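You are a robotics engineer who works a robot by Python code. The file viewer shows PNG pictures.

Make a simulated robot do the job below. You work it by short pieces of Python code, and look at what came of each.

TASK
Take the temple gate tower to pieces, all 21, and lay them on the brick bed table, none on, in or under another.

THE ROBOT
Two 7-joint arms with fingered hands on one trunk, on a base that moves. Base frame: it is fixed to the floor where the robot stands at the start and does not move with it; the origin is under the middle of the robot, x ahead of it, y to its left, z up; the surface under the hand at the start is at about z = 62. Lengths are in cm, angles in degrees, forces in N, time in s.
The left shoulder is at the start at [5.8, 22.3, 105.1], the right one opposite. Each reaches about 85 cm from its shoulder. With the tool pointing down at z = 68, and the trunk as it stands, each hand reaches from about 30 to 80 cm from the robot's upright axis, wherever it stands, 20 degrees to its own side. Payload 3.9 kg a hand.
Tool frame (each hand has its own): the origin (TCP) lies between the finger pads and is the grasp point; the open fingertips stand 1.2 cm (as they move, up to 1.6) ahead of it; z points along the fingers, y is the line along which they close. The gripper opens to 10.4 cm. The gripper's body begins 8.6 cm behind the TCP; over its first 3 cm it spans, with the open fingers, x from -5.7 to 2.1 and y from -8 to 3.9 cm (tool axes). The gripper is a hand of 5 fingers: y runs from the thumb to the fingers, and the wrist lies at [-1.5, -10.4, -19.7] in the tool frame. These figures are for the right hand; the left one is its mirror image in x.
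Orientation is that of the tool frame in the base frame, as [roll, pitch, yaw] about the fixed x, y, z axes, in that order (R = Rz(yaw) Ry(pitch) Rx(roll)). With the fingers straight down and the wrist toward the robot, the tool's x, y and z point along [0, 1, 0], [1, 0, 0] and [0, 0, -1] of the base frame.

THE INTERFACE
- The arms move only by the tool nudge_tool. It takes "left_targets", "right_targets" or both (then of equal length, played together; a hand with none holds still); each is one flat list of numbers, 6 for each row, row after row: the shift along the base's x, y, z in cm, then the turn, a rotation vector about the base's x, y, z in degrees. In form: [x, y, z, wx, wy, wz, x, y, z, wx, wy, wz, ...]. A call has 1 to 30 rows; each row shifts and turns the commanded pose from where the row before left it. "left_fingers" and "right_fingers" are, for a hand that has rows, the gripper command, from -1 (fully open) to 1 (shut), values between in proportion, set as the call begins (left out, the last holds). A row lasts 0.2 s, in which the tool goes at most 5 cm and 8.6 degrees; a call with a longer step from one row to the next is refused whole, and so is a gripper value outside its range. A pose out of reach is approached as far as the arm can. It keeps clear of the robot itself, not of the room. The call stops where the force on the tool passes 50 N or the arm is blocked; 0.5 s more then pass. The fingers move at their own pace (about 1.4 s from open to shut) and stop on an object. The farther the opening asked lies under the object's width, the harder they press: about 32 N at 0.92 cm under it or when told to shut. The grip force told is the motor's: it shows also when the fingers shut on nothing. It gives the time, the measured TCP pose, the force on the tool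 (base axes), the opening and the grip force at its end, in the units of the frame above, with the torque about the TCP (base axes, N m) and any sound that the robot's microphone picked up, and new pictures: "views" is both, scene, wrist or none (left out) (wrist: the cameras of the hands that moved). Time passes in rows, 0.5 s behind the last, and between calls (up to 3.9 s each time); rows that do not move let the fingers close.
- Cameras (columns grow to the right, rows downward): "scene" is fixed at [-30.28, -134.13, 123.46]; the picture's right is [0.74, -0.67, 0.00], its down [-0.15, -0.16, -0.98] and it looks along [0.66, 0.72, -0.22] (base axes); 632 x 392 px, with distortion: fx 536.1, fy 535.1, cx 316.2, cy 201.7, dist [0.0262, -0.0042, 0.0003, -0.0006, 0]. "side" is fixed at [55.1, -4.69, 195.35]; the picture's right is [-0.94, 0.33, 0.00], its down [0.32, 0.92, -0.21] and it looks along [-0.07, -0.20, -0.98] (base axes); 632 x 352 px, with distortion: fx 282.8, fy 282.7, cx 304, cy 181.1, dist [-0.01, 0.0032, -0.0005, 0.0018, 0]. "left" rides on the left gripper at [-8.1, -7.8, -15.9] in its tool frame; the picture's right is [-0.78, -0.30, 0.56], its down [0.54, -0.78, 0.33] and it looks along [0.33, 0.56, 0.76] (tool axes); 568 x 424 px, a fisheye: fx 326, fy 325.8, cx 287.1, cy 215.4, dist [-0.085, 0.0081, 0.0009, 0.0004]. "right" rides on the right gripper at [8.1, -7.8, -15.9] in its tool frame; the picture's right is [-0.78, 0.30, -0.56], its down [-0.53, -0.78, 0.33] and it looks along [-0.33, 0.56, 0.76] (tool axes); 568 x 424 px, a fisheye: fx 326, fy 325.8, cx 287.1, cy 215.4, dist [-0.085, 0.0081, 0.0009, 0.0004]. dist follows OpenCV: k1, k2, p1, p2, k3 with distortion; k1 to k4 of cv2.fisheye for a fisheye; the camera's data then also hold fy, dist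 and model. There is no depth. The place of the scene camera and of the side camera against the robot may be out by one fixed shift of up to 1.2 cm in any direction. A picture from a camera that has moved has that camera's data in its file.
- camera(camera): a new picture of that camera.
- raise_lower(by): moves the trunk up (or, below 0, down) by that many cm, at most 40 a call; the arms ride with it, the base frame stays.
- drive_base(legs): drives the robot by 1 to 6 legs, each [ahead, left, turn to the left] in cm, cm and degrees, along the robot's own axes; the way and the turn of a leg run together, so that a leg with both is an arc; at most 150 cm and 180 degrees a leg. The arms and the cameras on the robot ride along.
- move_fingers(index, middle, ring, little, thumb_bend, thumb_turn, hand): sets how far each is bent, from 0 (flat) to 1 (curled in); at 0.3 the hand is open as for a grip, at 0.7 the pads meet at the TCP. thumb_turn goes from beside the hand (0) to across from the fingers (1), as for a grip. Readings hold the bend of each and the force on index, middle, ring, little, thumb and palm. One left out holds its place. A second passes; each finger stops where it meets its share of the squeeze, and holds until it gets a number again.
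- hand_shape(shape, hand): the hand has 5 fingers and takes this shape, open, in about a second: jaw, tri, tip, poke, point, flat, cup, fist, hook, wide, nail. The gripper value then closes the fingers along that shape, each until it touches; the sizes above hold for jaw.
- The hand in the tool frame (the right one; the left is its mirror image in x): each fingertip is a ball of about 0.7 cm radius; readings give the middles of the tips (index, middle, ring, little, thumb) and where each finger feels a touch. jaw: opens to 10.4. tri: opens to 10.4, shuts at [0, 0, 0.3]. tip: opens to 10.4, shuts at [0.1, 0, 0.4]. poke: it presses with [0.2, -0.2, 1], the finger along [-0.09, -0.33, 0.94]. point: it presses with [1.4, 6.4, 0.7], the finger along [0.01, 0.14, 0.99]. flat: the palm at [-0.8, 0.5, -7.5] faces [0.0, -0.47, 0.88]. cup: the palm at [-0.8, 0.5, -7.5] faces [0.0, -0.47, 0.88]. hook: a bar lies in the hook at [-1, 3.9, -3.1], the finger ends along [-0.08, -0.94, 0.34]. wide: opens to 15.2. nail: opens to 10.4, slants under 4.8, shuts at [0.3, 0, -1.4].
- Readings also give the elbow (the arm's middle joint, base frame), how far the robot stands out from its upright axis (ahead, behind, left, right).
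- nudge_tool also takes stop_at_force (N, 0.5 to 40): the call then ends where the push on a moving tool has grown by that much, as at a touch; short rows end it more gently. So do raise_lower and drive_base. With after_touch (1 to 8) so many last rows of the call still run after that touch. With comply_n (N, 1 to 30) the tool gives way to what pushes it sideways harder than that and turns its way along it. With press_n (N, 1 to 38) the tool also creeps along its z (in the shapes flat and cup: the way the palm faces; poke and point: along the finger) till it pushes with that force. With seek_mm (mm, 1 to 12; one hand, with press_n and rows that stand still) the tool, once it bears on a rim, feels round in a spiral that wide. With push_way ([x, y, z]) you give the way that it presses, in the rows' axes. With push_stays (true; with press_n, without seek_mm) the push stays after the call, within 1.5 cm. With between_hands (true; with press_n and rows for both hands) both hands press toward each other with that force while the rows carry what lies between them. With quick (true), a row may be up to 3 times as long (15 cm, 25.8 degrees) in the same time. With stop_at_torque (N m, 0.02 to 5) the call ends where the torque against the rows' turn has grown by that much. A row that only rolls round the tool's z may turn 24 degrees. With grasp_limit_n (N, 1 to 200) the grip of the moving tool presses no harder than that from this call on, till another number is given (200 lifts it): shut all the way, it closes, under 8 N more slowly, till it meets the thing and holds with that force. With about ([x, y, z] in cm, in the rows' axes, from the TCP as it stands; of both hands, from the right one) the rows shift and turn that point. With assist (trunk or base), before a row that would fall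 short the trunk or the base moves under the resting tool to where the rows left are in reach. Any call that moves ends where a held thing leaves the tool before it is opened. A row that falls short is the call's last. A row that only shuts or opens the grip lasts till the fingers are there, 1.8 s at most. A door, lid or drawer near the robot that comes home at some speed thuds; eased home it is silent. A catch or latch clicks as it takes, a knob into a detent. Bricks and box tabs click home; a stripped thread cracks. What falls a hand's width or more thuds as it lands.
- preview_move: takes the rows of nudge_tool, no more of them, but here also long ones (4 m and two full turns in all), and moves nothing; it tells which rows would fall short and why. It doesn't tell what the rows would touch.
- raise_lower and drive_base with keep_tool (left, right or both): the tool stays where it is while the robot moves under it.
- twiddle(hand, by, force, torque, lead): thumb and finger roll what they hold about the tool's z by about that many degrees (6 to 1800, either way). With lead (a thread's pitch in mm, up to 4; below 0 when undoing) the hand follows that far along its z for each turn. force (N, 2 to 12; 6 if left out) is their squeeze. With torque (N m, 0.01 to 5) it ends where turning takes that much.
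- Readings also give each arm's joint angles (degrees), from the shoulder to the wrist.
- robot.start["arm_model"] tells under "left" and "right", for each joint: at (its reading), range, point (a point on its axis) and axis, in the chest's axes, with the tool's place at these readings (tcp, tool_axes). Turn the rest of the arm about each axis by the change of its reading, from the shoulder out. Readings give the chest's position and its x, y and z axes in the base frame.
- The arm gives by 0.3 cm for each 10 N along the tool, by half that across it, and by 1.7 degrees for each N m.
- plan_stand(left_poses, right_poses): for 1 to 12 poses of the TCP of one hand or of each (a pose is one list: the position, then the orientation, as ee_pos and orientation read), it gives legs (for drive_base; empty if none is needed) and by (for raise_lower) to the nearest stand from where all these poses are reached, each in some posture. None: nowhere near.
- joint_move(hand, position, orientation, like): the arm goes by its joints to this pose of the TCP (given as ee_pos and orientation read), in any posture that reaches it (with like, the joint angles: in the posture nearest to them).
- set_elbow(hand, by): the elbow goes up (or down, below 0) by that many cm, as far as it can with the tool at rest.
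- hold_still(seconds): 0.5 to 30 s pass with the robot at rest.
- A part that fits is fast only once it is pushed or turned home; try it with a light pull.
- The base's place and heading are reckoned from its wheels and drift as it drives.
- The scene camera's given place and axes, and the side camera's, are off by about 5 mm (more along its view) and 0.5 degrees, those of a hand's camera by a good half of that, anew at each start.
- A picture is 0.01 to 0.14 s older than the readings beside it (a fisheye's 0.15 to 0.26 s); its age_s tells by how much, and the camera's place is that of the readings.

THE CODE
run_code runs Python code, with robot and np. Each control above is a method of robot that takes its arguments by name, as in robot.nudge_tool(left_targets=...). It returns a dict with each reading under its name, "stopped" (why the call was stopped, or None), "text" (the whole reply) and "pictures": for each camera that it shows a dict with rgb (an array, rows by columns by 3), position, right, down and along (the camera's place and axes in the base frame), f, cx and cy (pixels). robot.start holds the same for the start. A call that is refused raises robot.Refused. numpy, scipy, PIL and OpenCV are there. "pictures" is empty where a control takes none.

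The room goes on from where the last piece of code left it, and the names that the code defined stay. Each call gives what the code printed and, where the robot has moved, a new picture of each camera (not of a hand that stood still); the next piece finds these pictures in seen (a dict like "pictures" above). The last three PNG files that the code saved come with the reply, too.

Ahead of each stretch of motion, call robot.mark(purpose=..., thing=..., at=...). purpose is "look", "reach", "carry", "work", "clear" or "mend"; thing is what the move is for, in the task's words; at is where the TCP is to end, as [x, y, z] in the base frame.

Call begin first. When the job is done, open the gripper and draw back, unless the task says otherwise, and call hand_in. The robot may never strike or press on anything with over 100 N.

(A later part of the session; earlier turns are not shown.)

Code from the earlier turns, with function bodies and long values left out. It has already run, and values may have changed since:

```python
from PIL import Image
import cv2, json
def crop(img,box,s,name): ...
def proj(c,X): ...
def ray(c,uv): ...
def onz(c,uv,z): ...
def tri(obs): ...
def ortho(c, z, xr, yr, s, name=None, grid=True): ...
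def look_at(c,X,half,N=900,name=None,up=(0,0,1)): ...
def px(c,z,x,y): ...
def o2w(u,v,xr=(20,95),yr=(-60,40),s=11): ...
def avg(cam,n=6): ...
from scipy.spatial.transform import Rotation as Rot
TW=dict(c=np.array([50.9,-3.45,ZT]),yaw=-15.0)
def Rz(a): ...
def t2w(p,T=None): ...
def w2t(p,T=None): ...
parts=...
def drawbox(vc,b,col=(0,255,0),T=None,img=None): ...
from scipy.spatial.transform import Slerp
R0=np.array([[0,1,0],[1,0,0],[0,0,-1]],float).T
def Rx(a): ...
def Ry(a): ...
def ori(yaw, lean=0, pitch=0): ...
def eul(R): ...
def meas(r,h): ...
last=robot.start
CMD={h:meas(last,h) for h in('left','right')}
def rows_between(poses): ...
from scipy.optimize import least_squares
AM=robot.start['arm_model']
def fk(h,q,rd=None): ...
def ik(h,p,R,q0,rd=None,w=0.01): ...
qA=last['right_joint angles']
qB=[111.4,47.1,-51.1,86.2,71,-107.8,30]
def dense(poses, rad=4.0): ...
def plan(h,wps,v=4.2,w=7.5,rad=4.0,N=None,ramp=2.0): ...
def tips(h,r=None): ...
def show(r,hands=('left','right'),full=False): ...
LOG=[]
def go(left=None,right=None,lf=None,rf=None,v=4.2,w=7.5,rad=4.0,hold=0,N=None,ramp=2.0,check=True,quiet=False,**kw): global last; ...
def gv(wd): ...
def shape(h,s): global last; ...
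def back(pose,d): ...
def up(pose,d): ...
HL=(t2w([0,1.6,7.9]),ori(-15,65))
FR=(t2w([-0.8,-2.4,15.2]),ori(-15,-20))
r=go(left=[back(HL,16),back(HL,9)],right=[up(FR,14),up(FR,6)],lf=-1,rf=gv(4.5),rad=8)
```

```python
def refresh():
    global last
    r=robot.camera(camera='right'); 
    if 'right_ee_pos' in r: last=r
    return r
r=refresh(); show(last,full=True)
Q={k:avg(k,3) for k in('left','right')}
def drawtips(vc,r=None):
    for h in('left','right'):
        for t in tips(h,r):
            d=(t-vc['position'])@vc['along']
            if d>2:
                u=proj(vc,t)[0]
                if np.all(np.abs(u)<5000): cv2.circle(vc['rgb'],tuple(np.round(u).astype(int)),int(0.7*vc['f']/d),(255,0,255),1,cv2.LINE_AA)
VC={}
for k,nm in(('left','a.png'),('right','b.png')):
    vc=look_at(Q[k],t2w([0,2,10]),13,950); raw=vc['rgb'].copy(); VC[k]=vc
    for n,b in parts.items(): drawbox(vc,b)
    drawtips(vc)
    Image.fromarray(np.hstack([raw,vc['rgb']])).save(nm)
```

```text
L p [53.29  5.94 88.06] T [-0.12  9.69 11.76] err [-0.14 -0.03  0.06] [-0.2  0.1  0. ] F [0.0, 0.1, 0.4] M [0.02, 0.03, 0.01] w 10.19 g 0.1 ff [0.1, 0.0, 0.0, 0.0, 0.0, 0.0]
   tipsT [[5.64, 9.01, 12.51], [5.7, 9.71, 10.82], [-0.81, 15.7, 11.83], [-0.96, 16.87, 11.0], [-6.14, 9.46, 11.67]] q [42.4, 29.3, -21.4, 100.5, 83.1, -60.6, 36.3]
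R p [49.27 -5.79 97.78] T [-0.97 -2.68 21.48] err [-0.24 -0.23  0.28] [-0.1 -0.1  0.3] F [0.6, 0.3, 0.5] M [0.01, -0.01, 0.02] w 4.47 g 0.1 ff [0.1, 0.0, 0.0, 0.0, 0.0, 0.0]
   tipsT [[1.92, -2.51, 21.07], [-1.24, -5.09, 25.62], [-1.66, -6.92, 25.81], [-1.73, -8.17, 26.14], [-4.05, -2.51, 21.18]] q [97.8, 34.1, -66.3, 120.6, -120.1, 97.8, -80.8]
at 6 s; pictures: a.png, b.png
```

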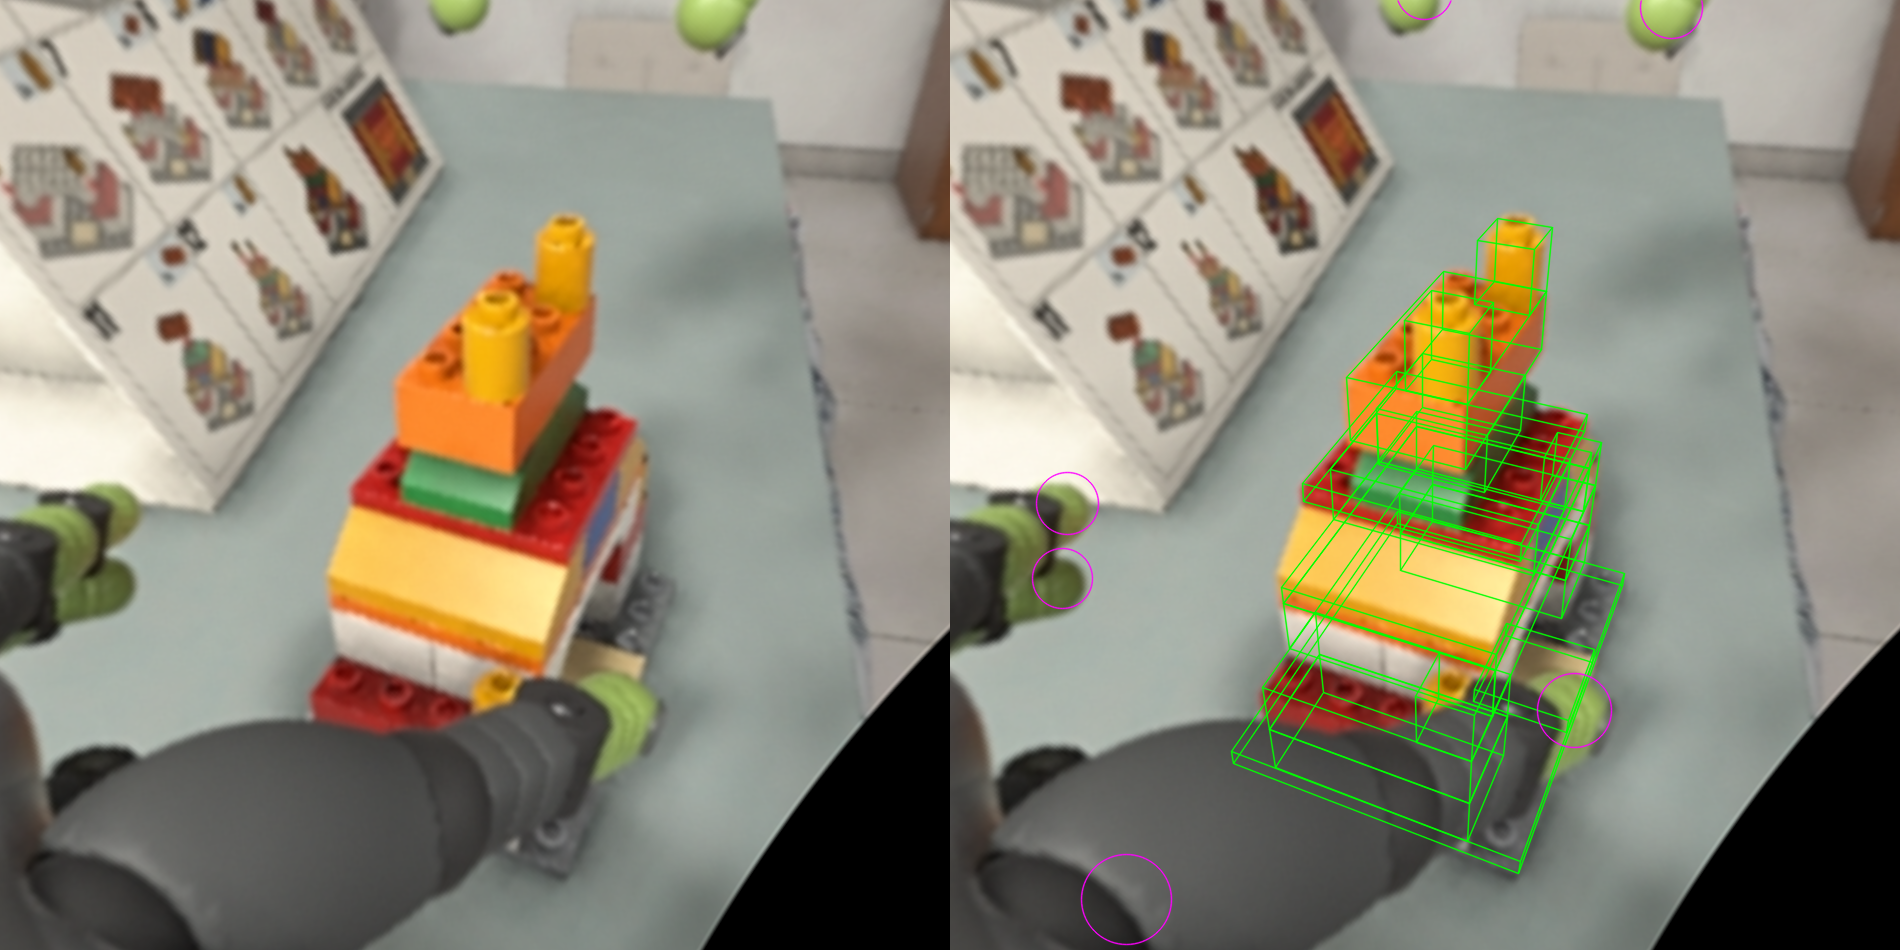

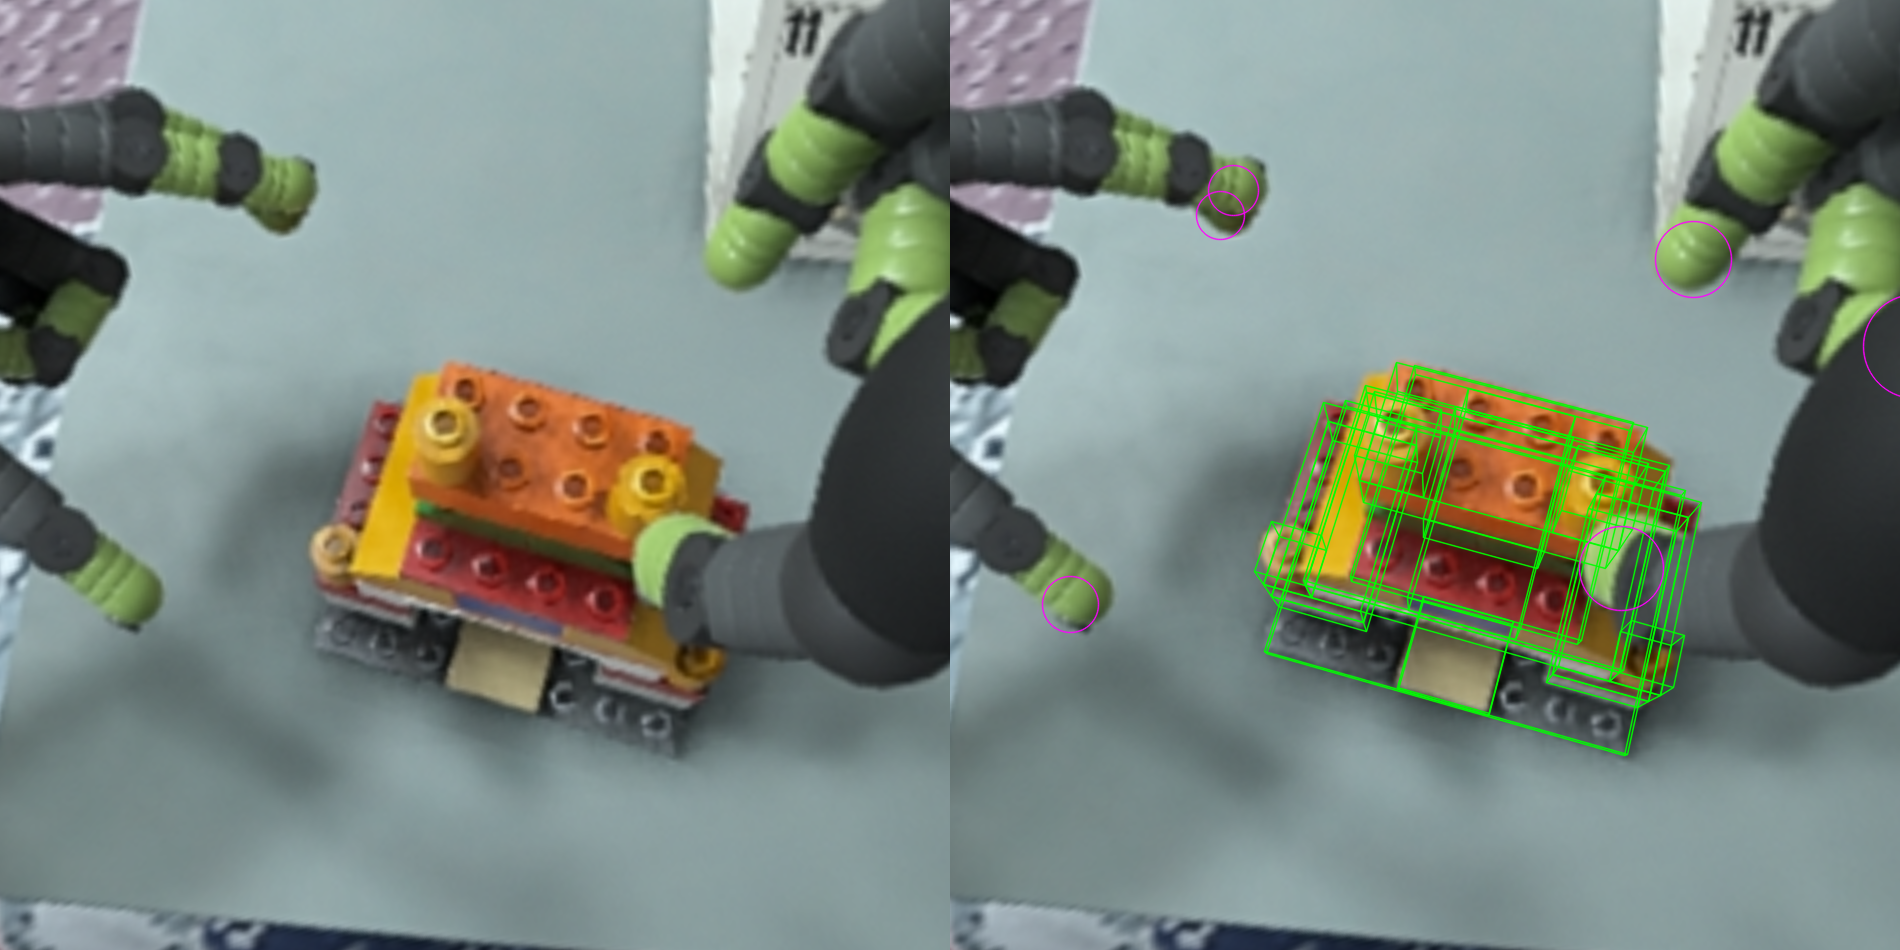

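```python
def fitT(obs,T0=None,fixz=False):
    T0=T0 or TW
    def f(x):
        T=dict(c=np.array([x[0],x[1],T0['c'][2] if fixz else x[2]]),yaw=x[3])
        return np.concatenate([proj(c,t2w(p,T))[0]-uv for c,p,uv in obs])
    s=least_squares(f,[*T0['c'],T0['yaw']]); print('fit',s.x,'res',s.fun.round(0))
    return dict(c=np.array([s.x[0],s.x[1],T0['c'][2] if fixz else s.x[2]]),yaw=s.x[3])
L_,R_=VC['left'],VC['right']
oL=[(L_,(-.8,-2.4,15.72),(566,222)),(L_,(-.8,2.4,15.72),(496,299)),(L_,(-1.6,3.2,11.52),(514,472)),(L_,(1.6,3.2,13.44),(397,378)),(L_,(-4.8,6.4,0),(566,877)),(L_,(-3.2,-3.2,9.6),(637,419)),(L_,(3.2,3.2,8.96),(352,502)),(L_,(-4.8,-1.6,1.28),(644,659)),(L_,(-2.4,5.6,6.76),(503,685)),(L_,(2.4,5.6,4.84),(345,678))]
oR=[(R_,(-.8,-2.4,15.72),(651,482)),(R_,(-.8,2.4,15.72),(444,424)),(R_,(-4.8,1.6,1.28),(447,686)),(R_,(-4.8,-1.6,1.28),(540,708)),(R_,(-2.4,5.6,6.76),(334,547)),(R_,(-2.4,-5.6,6.76),(699,661)),(R_,(.8,.8,13.8),(527,409)),(R_,(.8,-.8,13.8),(591,426)),(R_,(-2.4,2.4,9.96),(431,549)),(R_,(-2.4,-2.4,9.96),(605,600)),(R_,(-4,-5.6,1.0),(656,723))]
fitT(oL);fitT(oR);T1=fitT(oL+oR)
for k in('left','right'):
    p,R=meas(last,k); c=Q[k]; print(k,(c['position']-p)@R, np.array([c['right'],c['down'],c['along']])@R)
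```

```text
fit [ 50.89  -3.14  76.38 -15.4 ] res [ 0.  0.  2.  1. -1.  2. -4.  2.  1.  5.  1. -1. -1.  3.  1. -4.  1. -4.  1. -5.]
fit [ 50.93  -3.37  76.24 -15.8 ] res [ 2.  0.  0.  0. -4. -1. -5.  4. -0. -1.  1. -8.  1.  0.  1.  1.  1.  2.  0.  1. -0.  1.]
fit [ 50.92  -3.35  76.23 -15.52] res [-1.  3.  1.  2. -2.  1. -3.  3. -1.  1. -1. -1. -0.  2. -1. -5. -0. -7.  2. -8.  1.  1. -1.  1. -4. -1. -5.  4. -1.  1.  0. -8.  0.  1. -0.  2.  1.  3. -0.
  1. -0.  1.]
left [ -8.06  -7.77 -15.87] [[-0.78 -0.29  0.56]
 [ 0.53 -0.78  0.34]
 [ 0.33  0.56  0.76]]
right [  8.15  -7.81 -15.94] [[-0.78  0.3  -0.56]
 [-0.53 -0.78  0.33]
 [-0.34  0.55  0.76]]
at 6 s; pictures: none, as the robot has not moved
```

```python
TW=dict(c=np.array([50.92,-3.33,76.25]),yaw=-15.5); ZT=76.25
def ontool(c,uv,h,x,r=None):
    p,R=meas(r or last,h); o=(c['position']-p)@R; d=ray(c,uv)@R; return o+d*(x-o[0])/d[0]
def handview(c,h,x,name=None,s=45,r=None):
    p,R=meas(r or last,h)
    ys=np.arange(-10,10,1/s); zs=np.arange(-14,4,1/s); Y,Z=np.meshgrid(ys,zs)
    pts=np.c_[np.full(Y.size,x),Y.ravel(),Z.ravel()]@R.T+p; uv=proj(c,pts).astype(np.float32)
    im=np.ascontiguousarray(cv2.remap(c['rgb'],uv[:,0].reshape(Y.shape),uv[:,1].reshape(Y.shape),cv2.INTER_CUBIC))
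    for y in range(-10,10):
        for z in range(-14,4): cv2.drawMarker(im,(int((y+10)*s),int((z+14)*s)),(255,0,0) if y==0 or z==0 else (0,0,255),cv2.MARKER_CROSS,5,1)
    return im
Image.fromarray(np.hstack([handview(Q['right'],'left',2.6),handview(Q['right'],'left',-0.5)])).save('a.png')
Image.fromarray(np.hstack([handview(Q['left'],'right',-1),handview(Q['right'],'right',0)])).save('b.png')
```

```text
at 6 s; pictures: a.png, b.png
```

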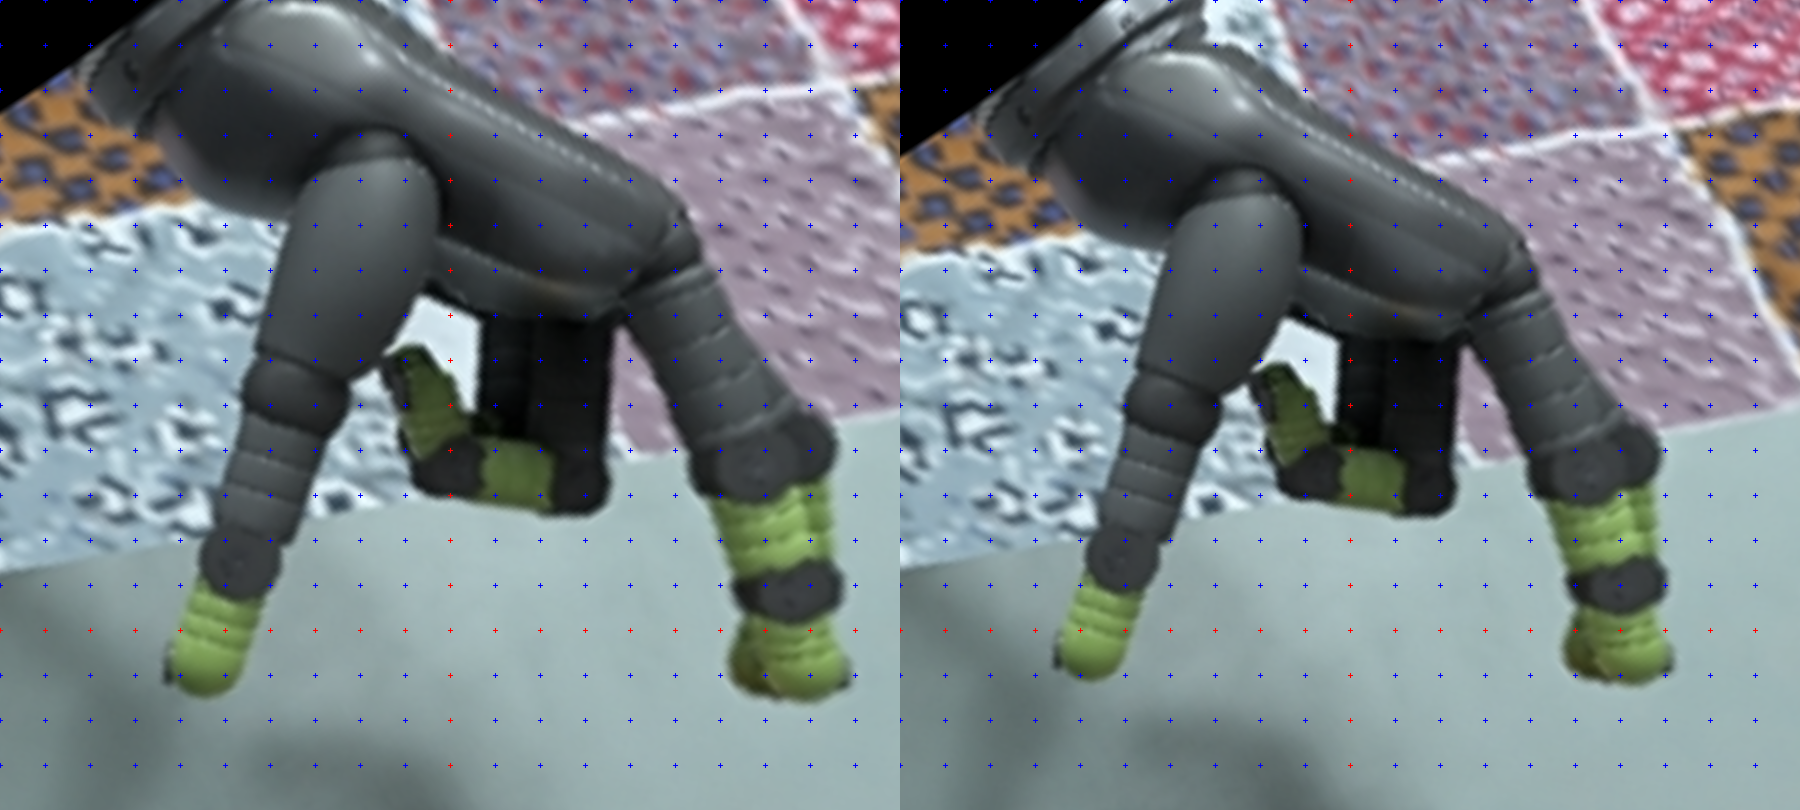

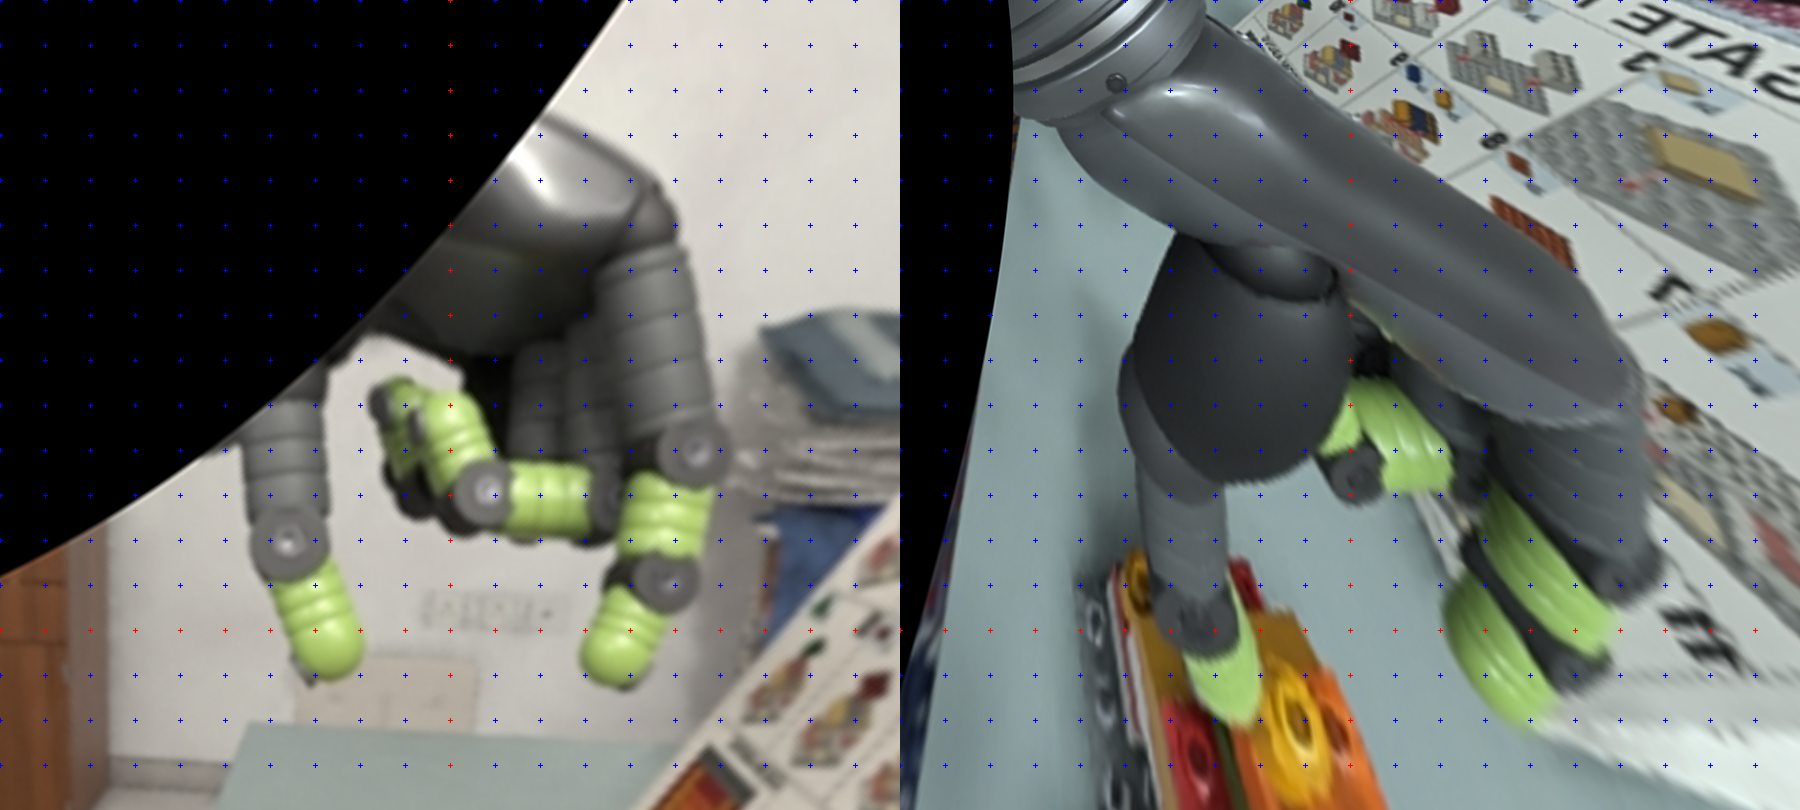

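```python
def G(X,Y,Z,lean,pitch=0,dz=0.4,dyaw=0):
    R=ori(TW['yaw']+dyaw,lean,pitch); return (t2w([X,Y,Z])-dz*R[:,2],R)
def rebase(*hs):
    for h in hs or('left','right'): CMD[h]=meas(last,h)
rebase()
HL=G(0,1.25,7.55,50); FR=G(-0.8,-2.4,14.65,-22)
robot.mark(purpose='reach',thing='temple gate tower, right finial',at=FR[0].tolist())
r=go(left=[back(HL,3.5),HL],right=[up(FR,2.5),FR],lf=gv(8.6),v=2.0,w=4,rad=3)
show(r,full=True)
```

```text
L p [51.53 -1.92 84.14] T [0.21 1.52 7.89] err [ 0.19 -0.09  0.08] [-0.2  0.1  0.2] F [0.0, 0.3, -0.9] M [-0.01, 0.01, 0.01] w 8.5 g 0.1 ff [0.0, 0.1, 0.0, 0.1, 0.0, 0.1]
R p [49.37 -5.41 91.16] T [-0.94 -2.42 14.91] err [-0.1   0.16 -0.11] [ 0.  -0.2 -0.1] F [-0.1, -0.7, 0.6] M [0.01, 0.01, 0.03] w 4.47 g 0.1 ff [0.0, 0.1, 0.1, 0.0, 0.1, 0.1]
L p [51.53 -1.92 84.14] T [0.21 1.52 7.89] err [ 0.19 -0.09  0.08] [-0.2  0.1  0.2] F [0.0, 0.3, -0.9] M [-0.01, 0.01, 0.01] w 8.5 g 0.1 ff [0.0, 0.1, 0.0, 0.1, 0.0, 0.1]
   tipsT [[5.13, 0.75, 8.23], [5.14, 1.83, 6.92], [-0.5, 7.31, 9.51], [-0.61, 8.58, 9.07], [-4.92, 1.26, 7.69]] q [46.7, 23.7, -34.8, 105.8, 59.9, -62.5, 47.9]
R p [49.37 -5.41 91.16] T [-0.94 -2.42 14.91] err [-0.1   0.16 -0.11] [ 0.  -0.2 -0.1] F [-0.1, -0.7, 0.6] M [0.01, 0.01, 0.03] w 4.47 g 0.1 ff [0.0, 0.1, 0.1, 0.0, 0.1, 0.1]
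   tipsT [[1.95, -2.25, 14.52], [-1.23, -4.98, 18.95], [-1.66, -6.82, 19.08], [-1.74, -8.08, 19.36], [-4.02, -2.21, 14.62]] q [89.8, 36.4, -71.3, 124.2, -130.3, 91.7, -76.7]
at 8 s; pictures: scene, right, left, side
```

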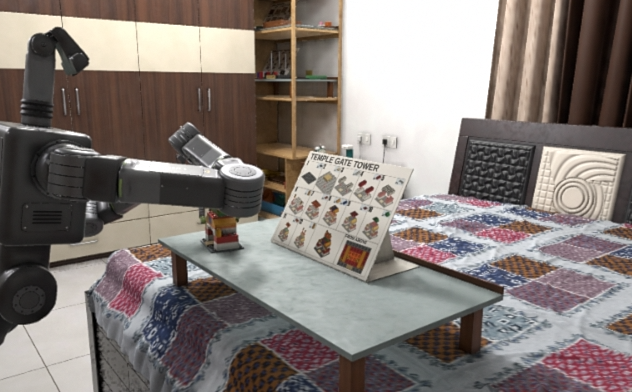

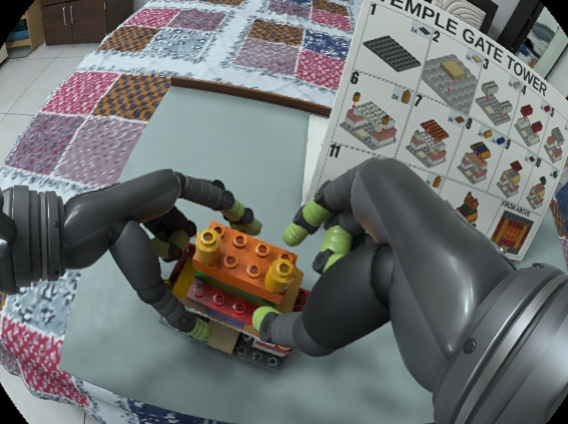

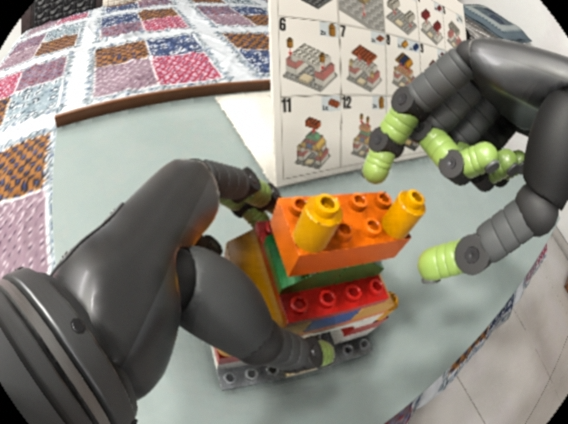

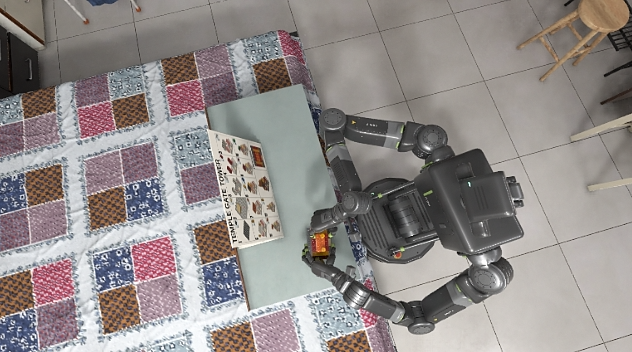

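```python
def grip(h,val=1,lim=None,n=1,quiet=False,**kw):
    global last
    a={h+'_targets':[0.0]*6*n,h+'_fingers':float(val)}
    if lim: a['grasp_limit_n']=lim
    last=robot.nudge_tool(**a,**kw); LOG.append(last)
    if not quiet: show(last,(h,),True)
    return last
robot.mark(purpose='reach',thing='temple gate tower (hold it)',at=HL[0].tolist())
r=grip('left',1,25)
robot.mark(purpose='reach',thing='right finial',at=FR[0].tolist())
r=grip('right',1,14); print(r['text'])
```

```text
L p [51.55 -1.91 84.13] T [0.23 1.54 7.88] err [ 0.21 -0.08  0.07] [-0.2  0.1  0.2] F [0.7, -0.2, 0.2] M [0.02, -0.01, 0.02] w 6.15 g 13.2 ff [1.0, 0.0, 0.1, 0.0, 0.5, 0.0]
   tipsT [[3.67, 0.63, 8.33], [3.81, 1.7, 6.89], [-0.48, 7.33, 9.5], [-0.6, 8.59, 9.06], [-3.97, 1.27, 7.67]] q [46.7, 23.7, -34.8, 105.8, 59.9, -62.6, 47.9]
heard pop
R p [49.45 -5.54 91.36] T [-0.83 -2.52 15.11] err [-0.02  0.03  0.09] [ 0.1 -0.3 -0.1] F [1.2, 0.6, 4.0] M [0.0, -0.05, 0.02] w 1.84 g 14.1 ff [11.1, 0.1, 0.0, 0.0, 12.5, 0.0]
   tipsT [[1.22, -2.42, 14.71], [-1.07, -5.61, 20.16], [-1.24, -7.29, 20.16], [-1.34, -8.67, 20.27], [-1.83, -2.36, 14.91]] q [89.9, 36.4, -71.2, 124.2, -130.3, 91.7, -76.7]
t: 14.6
left_ee_pos: [51.54, -1.9, 84.16]
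left_orientation: [-179.8, 50.2, 75.0]
left_wrist_force: [1.0, -0.2, -0.8]
left_mean force: [0.51, 0.23, 0.12]
left_moment: [-0.02, 0.03, 0.03]
left_grip_width: 5.19
left_gripper_force: 25.3
left_shape: tri
left_bend: [0.49, 0.49, 1.0, 1.0, 0.51, 1.0]
left_finger forces: [12.9, 12.3, 0.0, 0.0, 24.4, 0.0]
left_fingertips: [[-0.94, 3.44, 0.42], [0.88, 3.45, 0.42], [2.42, -0.39, -6.64], [3.74, -0.62, -7.03], [0.0, -3.85, 0.28]]
left_touch: [[-0.92, 2.99, 0.4], [0.9, 3.0, 0.45], -, -, [-0.05, -3.45, 0.29]]
left_joint angles: [46.7, 23.7, -34.8, 105.8, 59.8, -62.5, 47.9]
left_elbow: [25.3, 34.45, 82.16]
right_ee_pos: [49.45, -5.54, 91.36]
right_orientation: [179.7, -22.2, 74.5]
right_wrist_force: [1.2, 0.6, 4.0]
right_mean force: [-0.35, 0.03, 2.32]
right_moment: [0.0, -0.05, 0.02]
right_grip_width: 1.84
right_gripper_force: 14.1
right_shape: tip
right_bend: [0.6, 1.0, 1.0, 1.0, 0.65, 1.0]
right_finger forces: [11.1, 0.1, 0.0, 0.0, 12.5, 0.0]
right_fingertips: [[-0.06, 2.04, 0.42], [-0.95, -0.21, -5.84], [-2.51, -0.38, -6.48], [-3.74, -0.48, -7.1], [0.08, -1.01, 0.24]]
right_touch: [[-0.41, 2.1, 1.15], -, -, -, [0.07, -0.63, 0.35]]
right_joint angles: [89.9, 36.4, -71.2, 124.2, -130.3, 91.7, -76.7]
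right_elbow: [32.96, -40.28, 101.14]
right joints allow a turn about the tool's z of: [280.0, -70.0]
trunk travel left (down, up): [-17.5, 21.6]
robot x, y, heading: [-0.1, -0.04, -0.1]
stands out: [58.9, 42.3, 41.9, 47.4]
chest position: [2.02, -0.14, 105.77]
chest axes: [[0.9859, 0.0, -0.1676], [0.0, 1.0, 0.0001], [0.1676, -0.0001, 0.9859]]
heard: pop
at 15 s; pictures: scene, right, left, side
```

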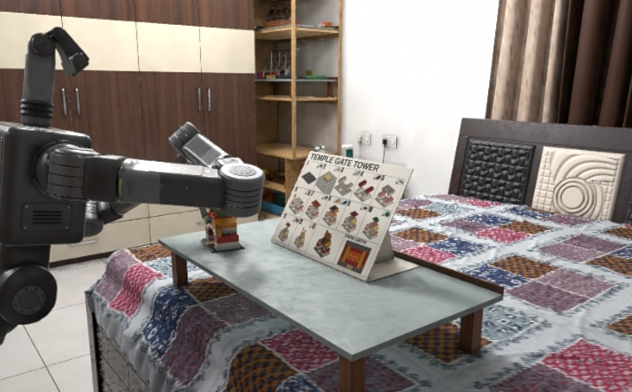

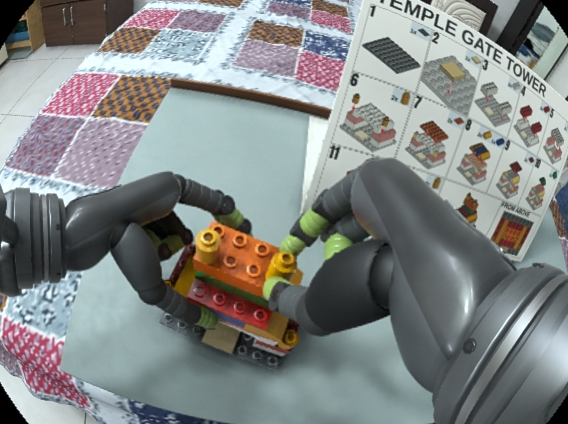

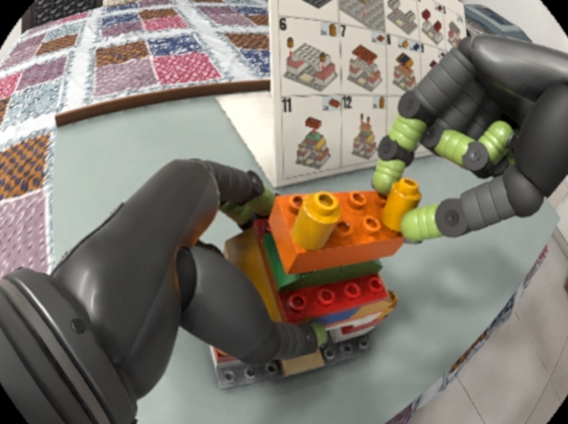

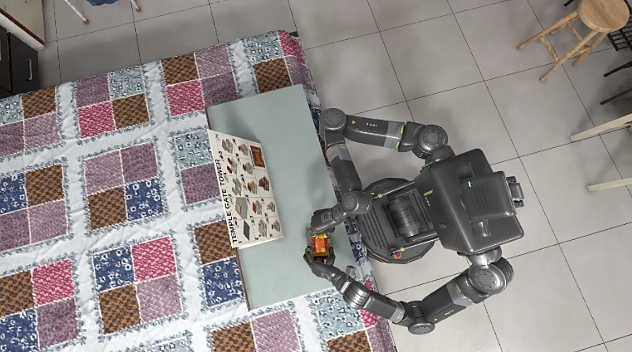

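```python
def zoom(X,half,cams=('left','right'),name='a.png',N=900,boxes=(),tipsOn=False,n=2):
    global VC,last
    ims=[]
    for k in cams:
        c=avg(k,n); vc=look_at(c,X,half,N,up=(0,0,1) if k!='side' else (1,0,0)); VC[k]=vc
        for b in boxes: drawbox(vc,parts[b] if isinstance(b,str) else b)
        if tipsOn: drawtips(vc)
        ims.append(vc['rgb'])
    Image.fromarray(np.hstack(ims)).save(name)
refresh(); show(last,full=True); print(last['right_touch'],last['right_fingertips'],last['t'])
zoom(t2w([0,-2,14]),4.5)
zoom(t2w([0,-2,14]),4.5,name='b.png',boxes=('orange','finR'),tipsOn=True)
```

```text
heard pop
L p [51.54 -1.9  84.16] T [0.22 1.54 7.91] err [ 0.2  -0.07  0.1 ] [-0.2  0.2  0.3] F [1.0, -0.2, -0.8] M [-0.02, 0.03, 0.03] w 5.19 g 25.3 ff [12.9, 12.3, 0.0, 0.0, 24.4, 0.0]
   tipsT [[3.66, 0.64, 8.36], [3.66, 1.81, 6.96], [-0.21, 8.19, 10.3], [-0.45, 9.33, 9.54], [-3.63, 1.31, 7.74]] q [46.7, 23.7, -34.8, 105.8, 59.8, -62.5, 47.9]
R p [49.45 -5.54 91.36] T [-0.83 -2.52 15.11] err [-0.02  0.03  0.09] [ 0.1 -0.3 -0.1] F [1.2, 0.6, 4.0] M [0.0, -0.05, 0.02] w 1.84 g 14.1 ff [11.1, 0.1, 0.0, 0.0, 12.5, 0.0]
   tipsT [[1.22, -2.42, 14.71], [-1.07, -5.61, 20.16], [-1.24, -7.29, 20.16], [-1.34, -8.67, 20.27], [-1.83, -2.36, 14.91]] q [89.9, 36.4, -71.2, 124.2, -130.3, 91.7, -76.7]
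[[-0.41, 2.1, 1.15], None, None, None, [0.07, -0.63, 0.35]] [[-0.06, 2.04, 0.42], [-0.95, -0.21, -5.84], [-2.51, -0.38, -6.48], [-3.74, -0.48, -7.1], [0.08, -1.01, 0.24]] 14.6
at 16 s; pictures: a.png, b.png
```

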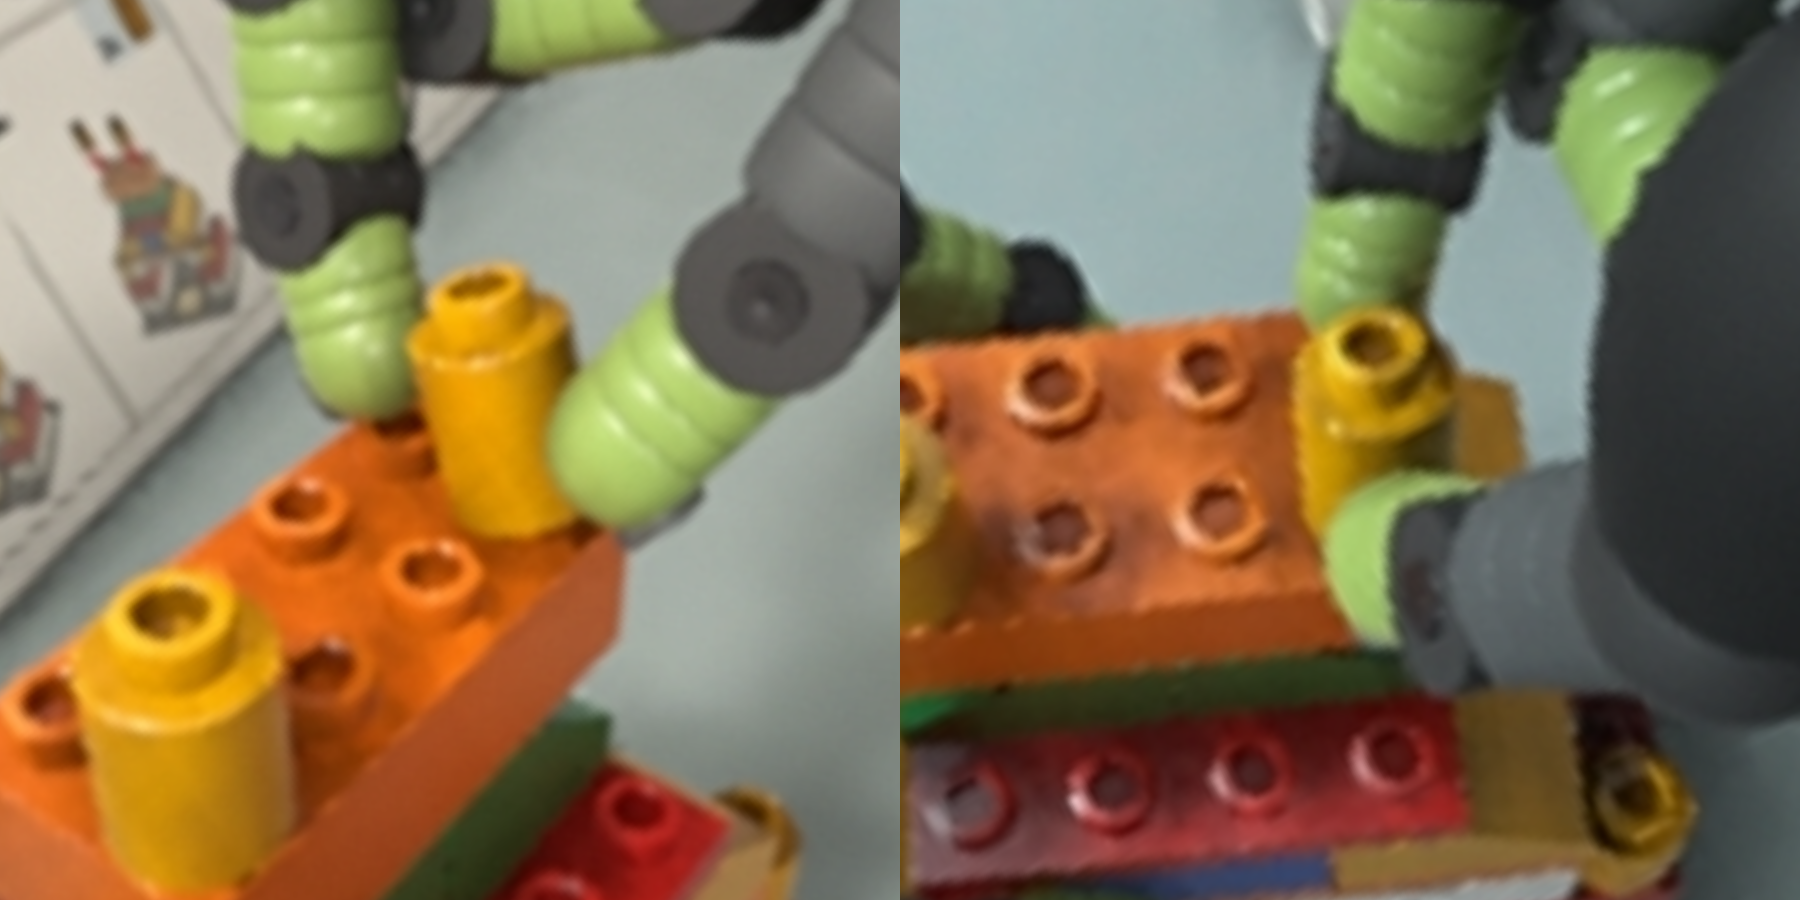

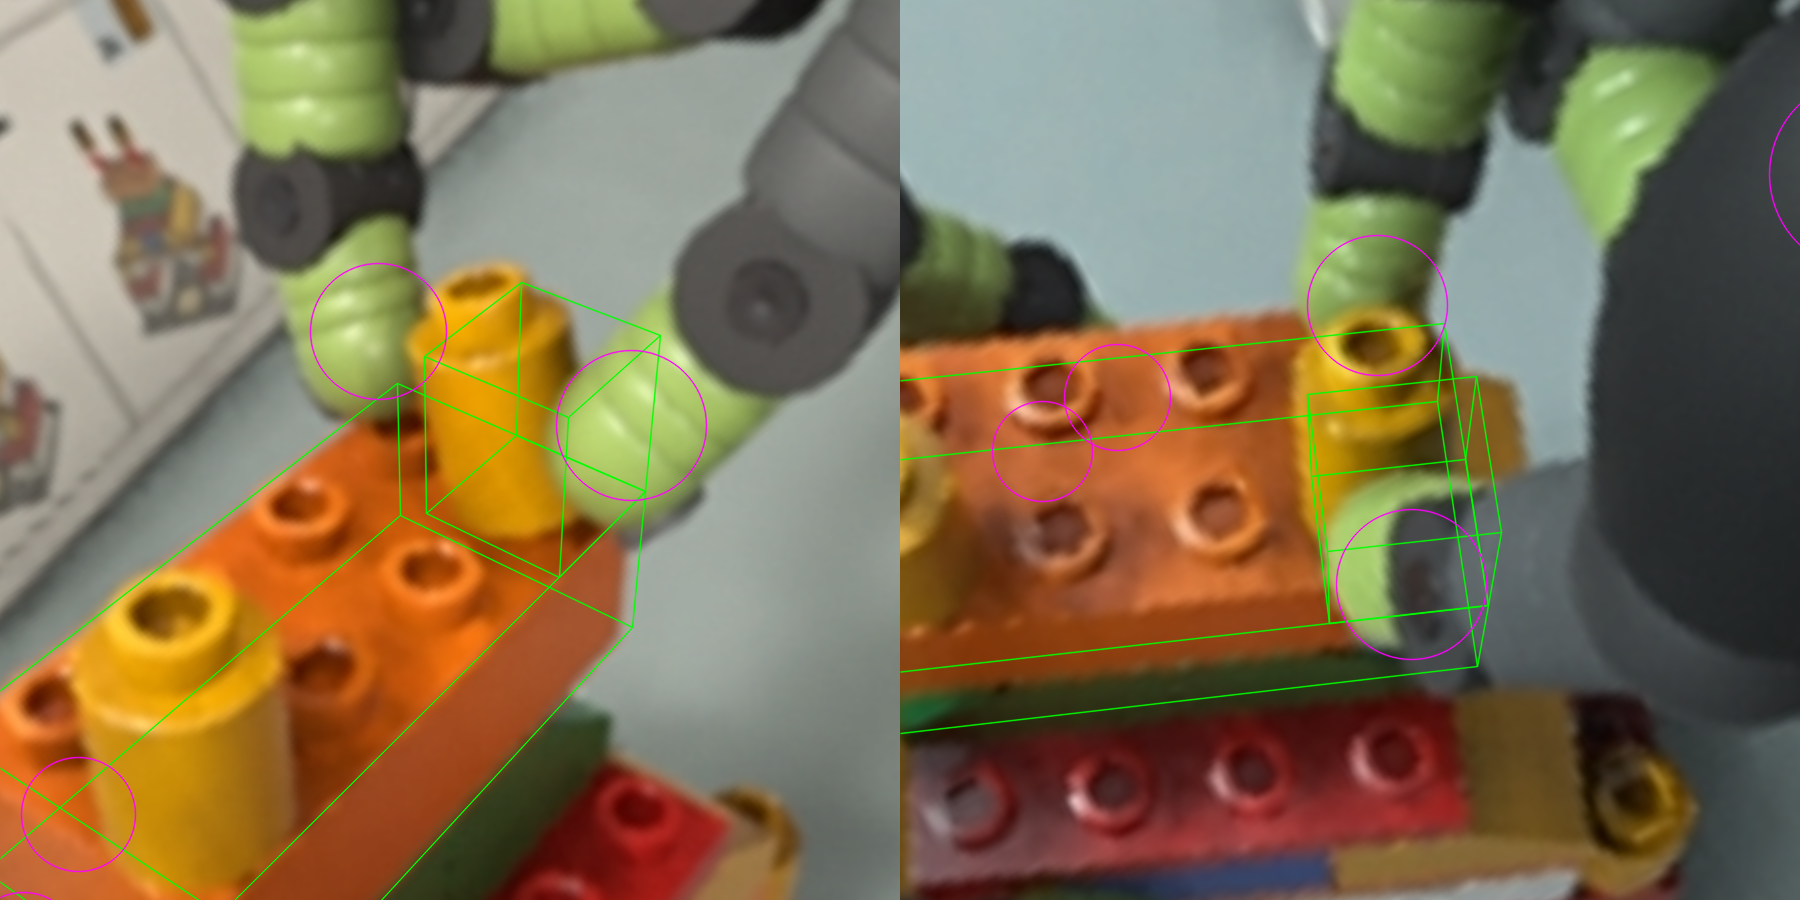

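```python
robot.mark(purpose='work',thing='right finial',at=(FR[0]+[0,0,2]).tolist())
r=go(right=[up(CMD['right'],2.0)],v=0.35,ramp=1)
show(r,full=True); print(r['right_touch'],r['right_fingertips'])
zoom(t2w([0,-2,15]),4.5)
```

```text
R p [49.37 -5.44 93.12] T [-0.93 -2.45 16.87] err [-0.1   0.13 -0.15] [ 0.  -0.2 -0.2] F [1.0, -0.1, -0.5] M [0.0, 0.01, -0.01] w 1.61 g 13.5 ff [11.0, 0.1, 0.0, 0.0, 11.3, 0.0]
L p [51.52 -1.92 84.16] T [0.2  1.52 7.91] err [ 0.18 -0.09  0.1 ] [-0.1  0.2  0.2] F [-0.4, -0.2, -0.1] M [0.01, -0.01, 0.02] w 5.23 g 25.5 ff [12.5, 12.1, 0.1, 0.1, 24.8, 0.1]
   tipsT [[3.65, 0.6, 8.35], [3.65, 1.77, 6.95], [-0.2, 8.17, 10.3], [-0.44, 9.31, 9.54], [-3.65, 1.29, 7.74]] q [46.7, 23.7, -34.8, 105.8, 59.9, -62.6, 47.9]
R p [49.37 -5.44 93.12] T [-0.93 -2.45 16.87] err [-0.1   0.13 -0.15] [ 0.  -0.2 -0.2] F [1.0, -0.1, -0.5] M [0.0, 0.01, -0.01] w 1.61 g 13.5 ff [11.0, 0.1, 0.0, 0.0, 11.3, 0.0]
   tipsT [[0.45, -2.27, 16.73], [-1.17, -5.52, 21.92], [-1.34, -7.21, 21.93], [-1.45, -8.58, 22.04], [-2.06, -2.3, 16.6]] q [92.1, 35.7, -69.7, 123.5, -127.5, 93.3, -77.2]
[[0.16, 1.1, 0.16], None, None, None, [-0.04, -0.56, 0.32]] [[0.11, 1.38, 0.2], [-0.95, -0.21, -5.84], [-2.51, -0.38, -6.48], [-3.74, -0.48, -7.1], [0.03, -1.13, 0.3]]
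at 18 s; pictures: scene, right, side, a.png
```

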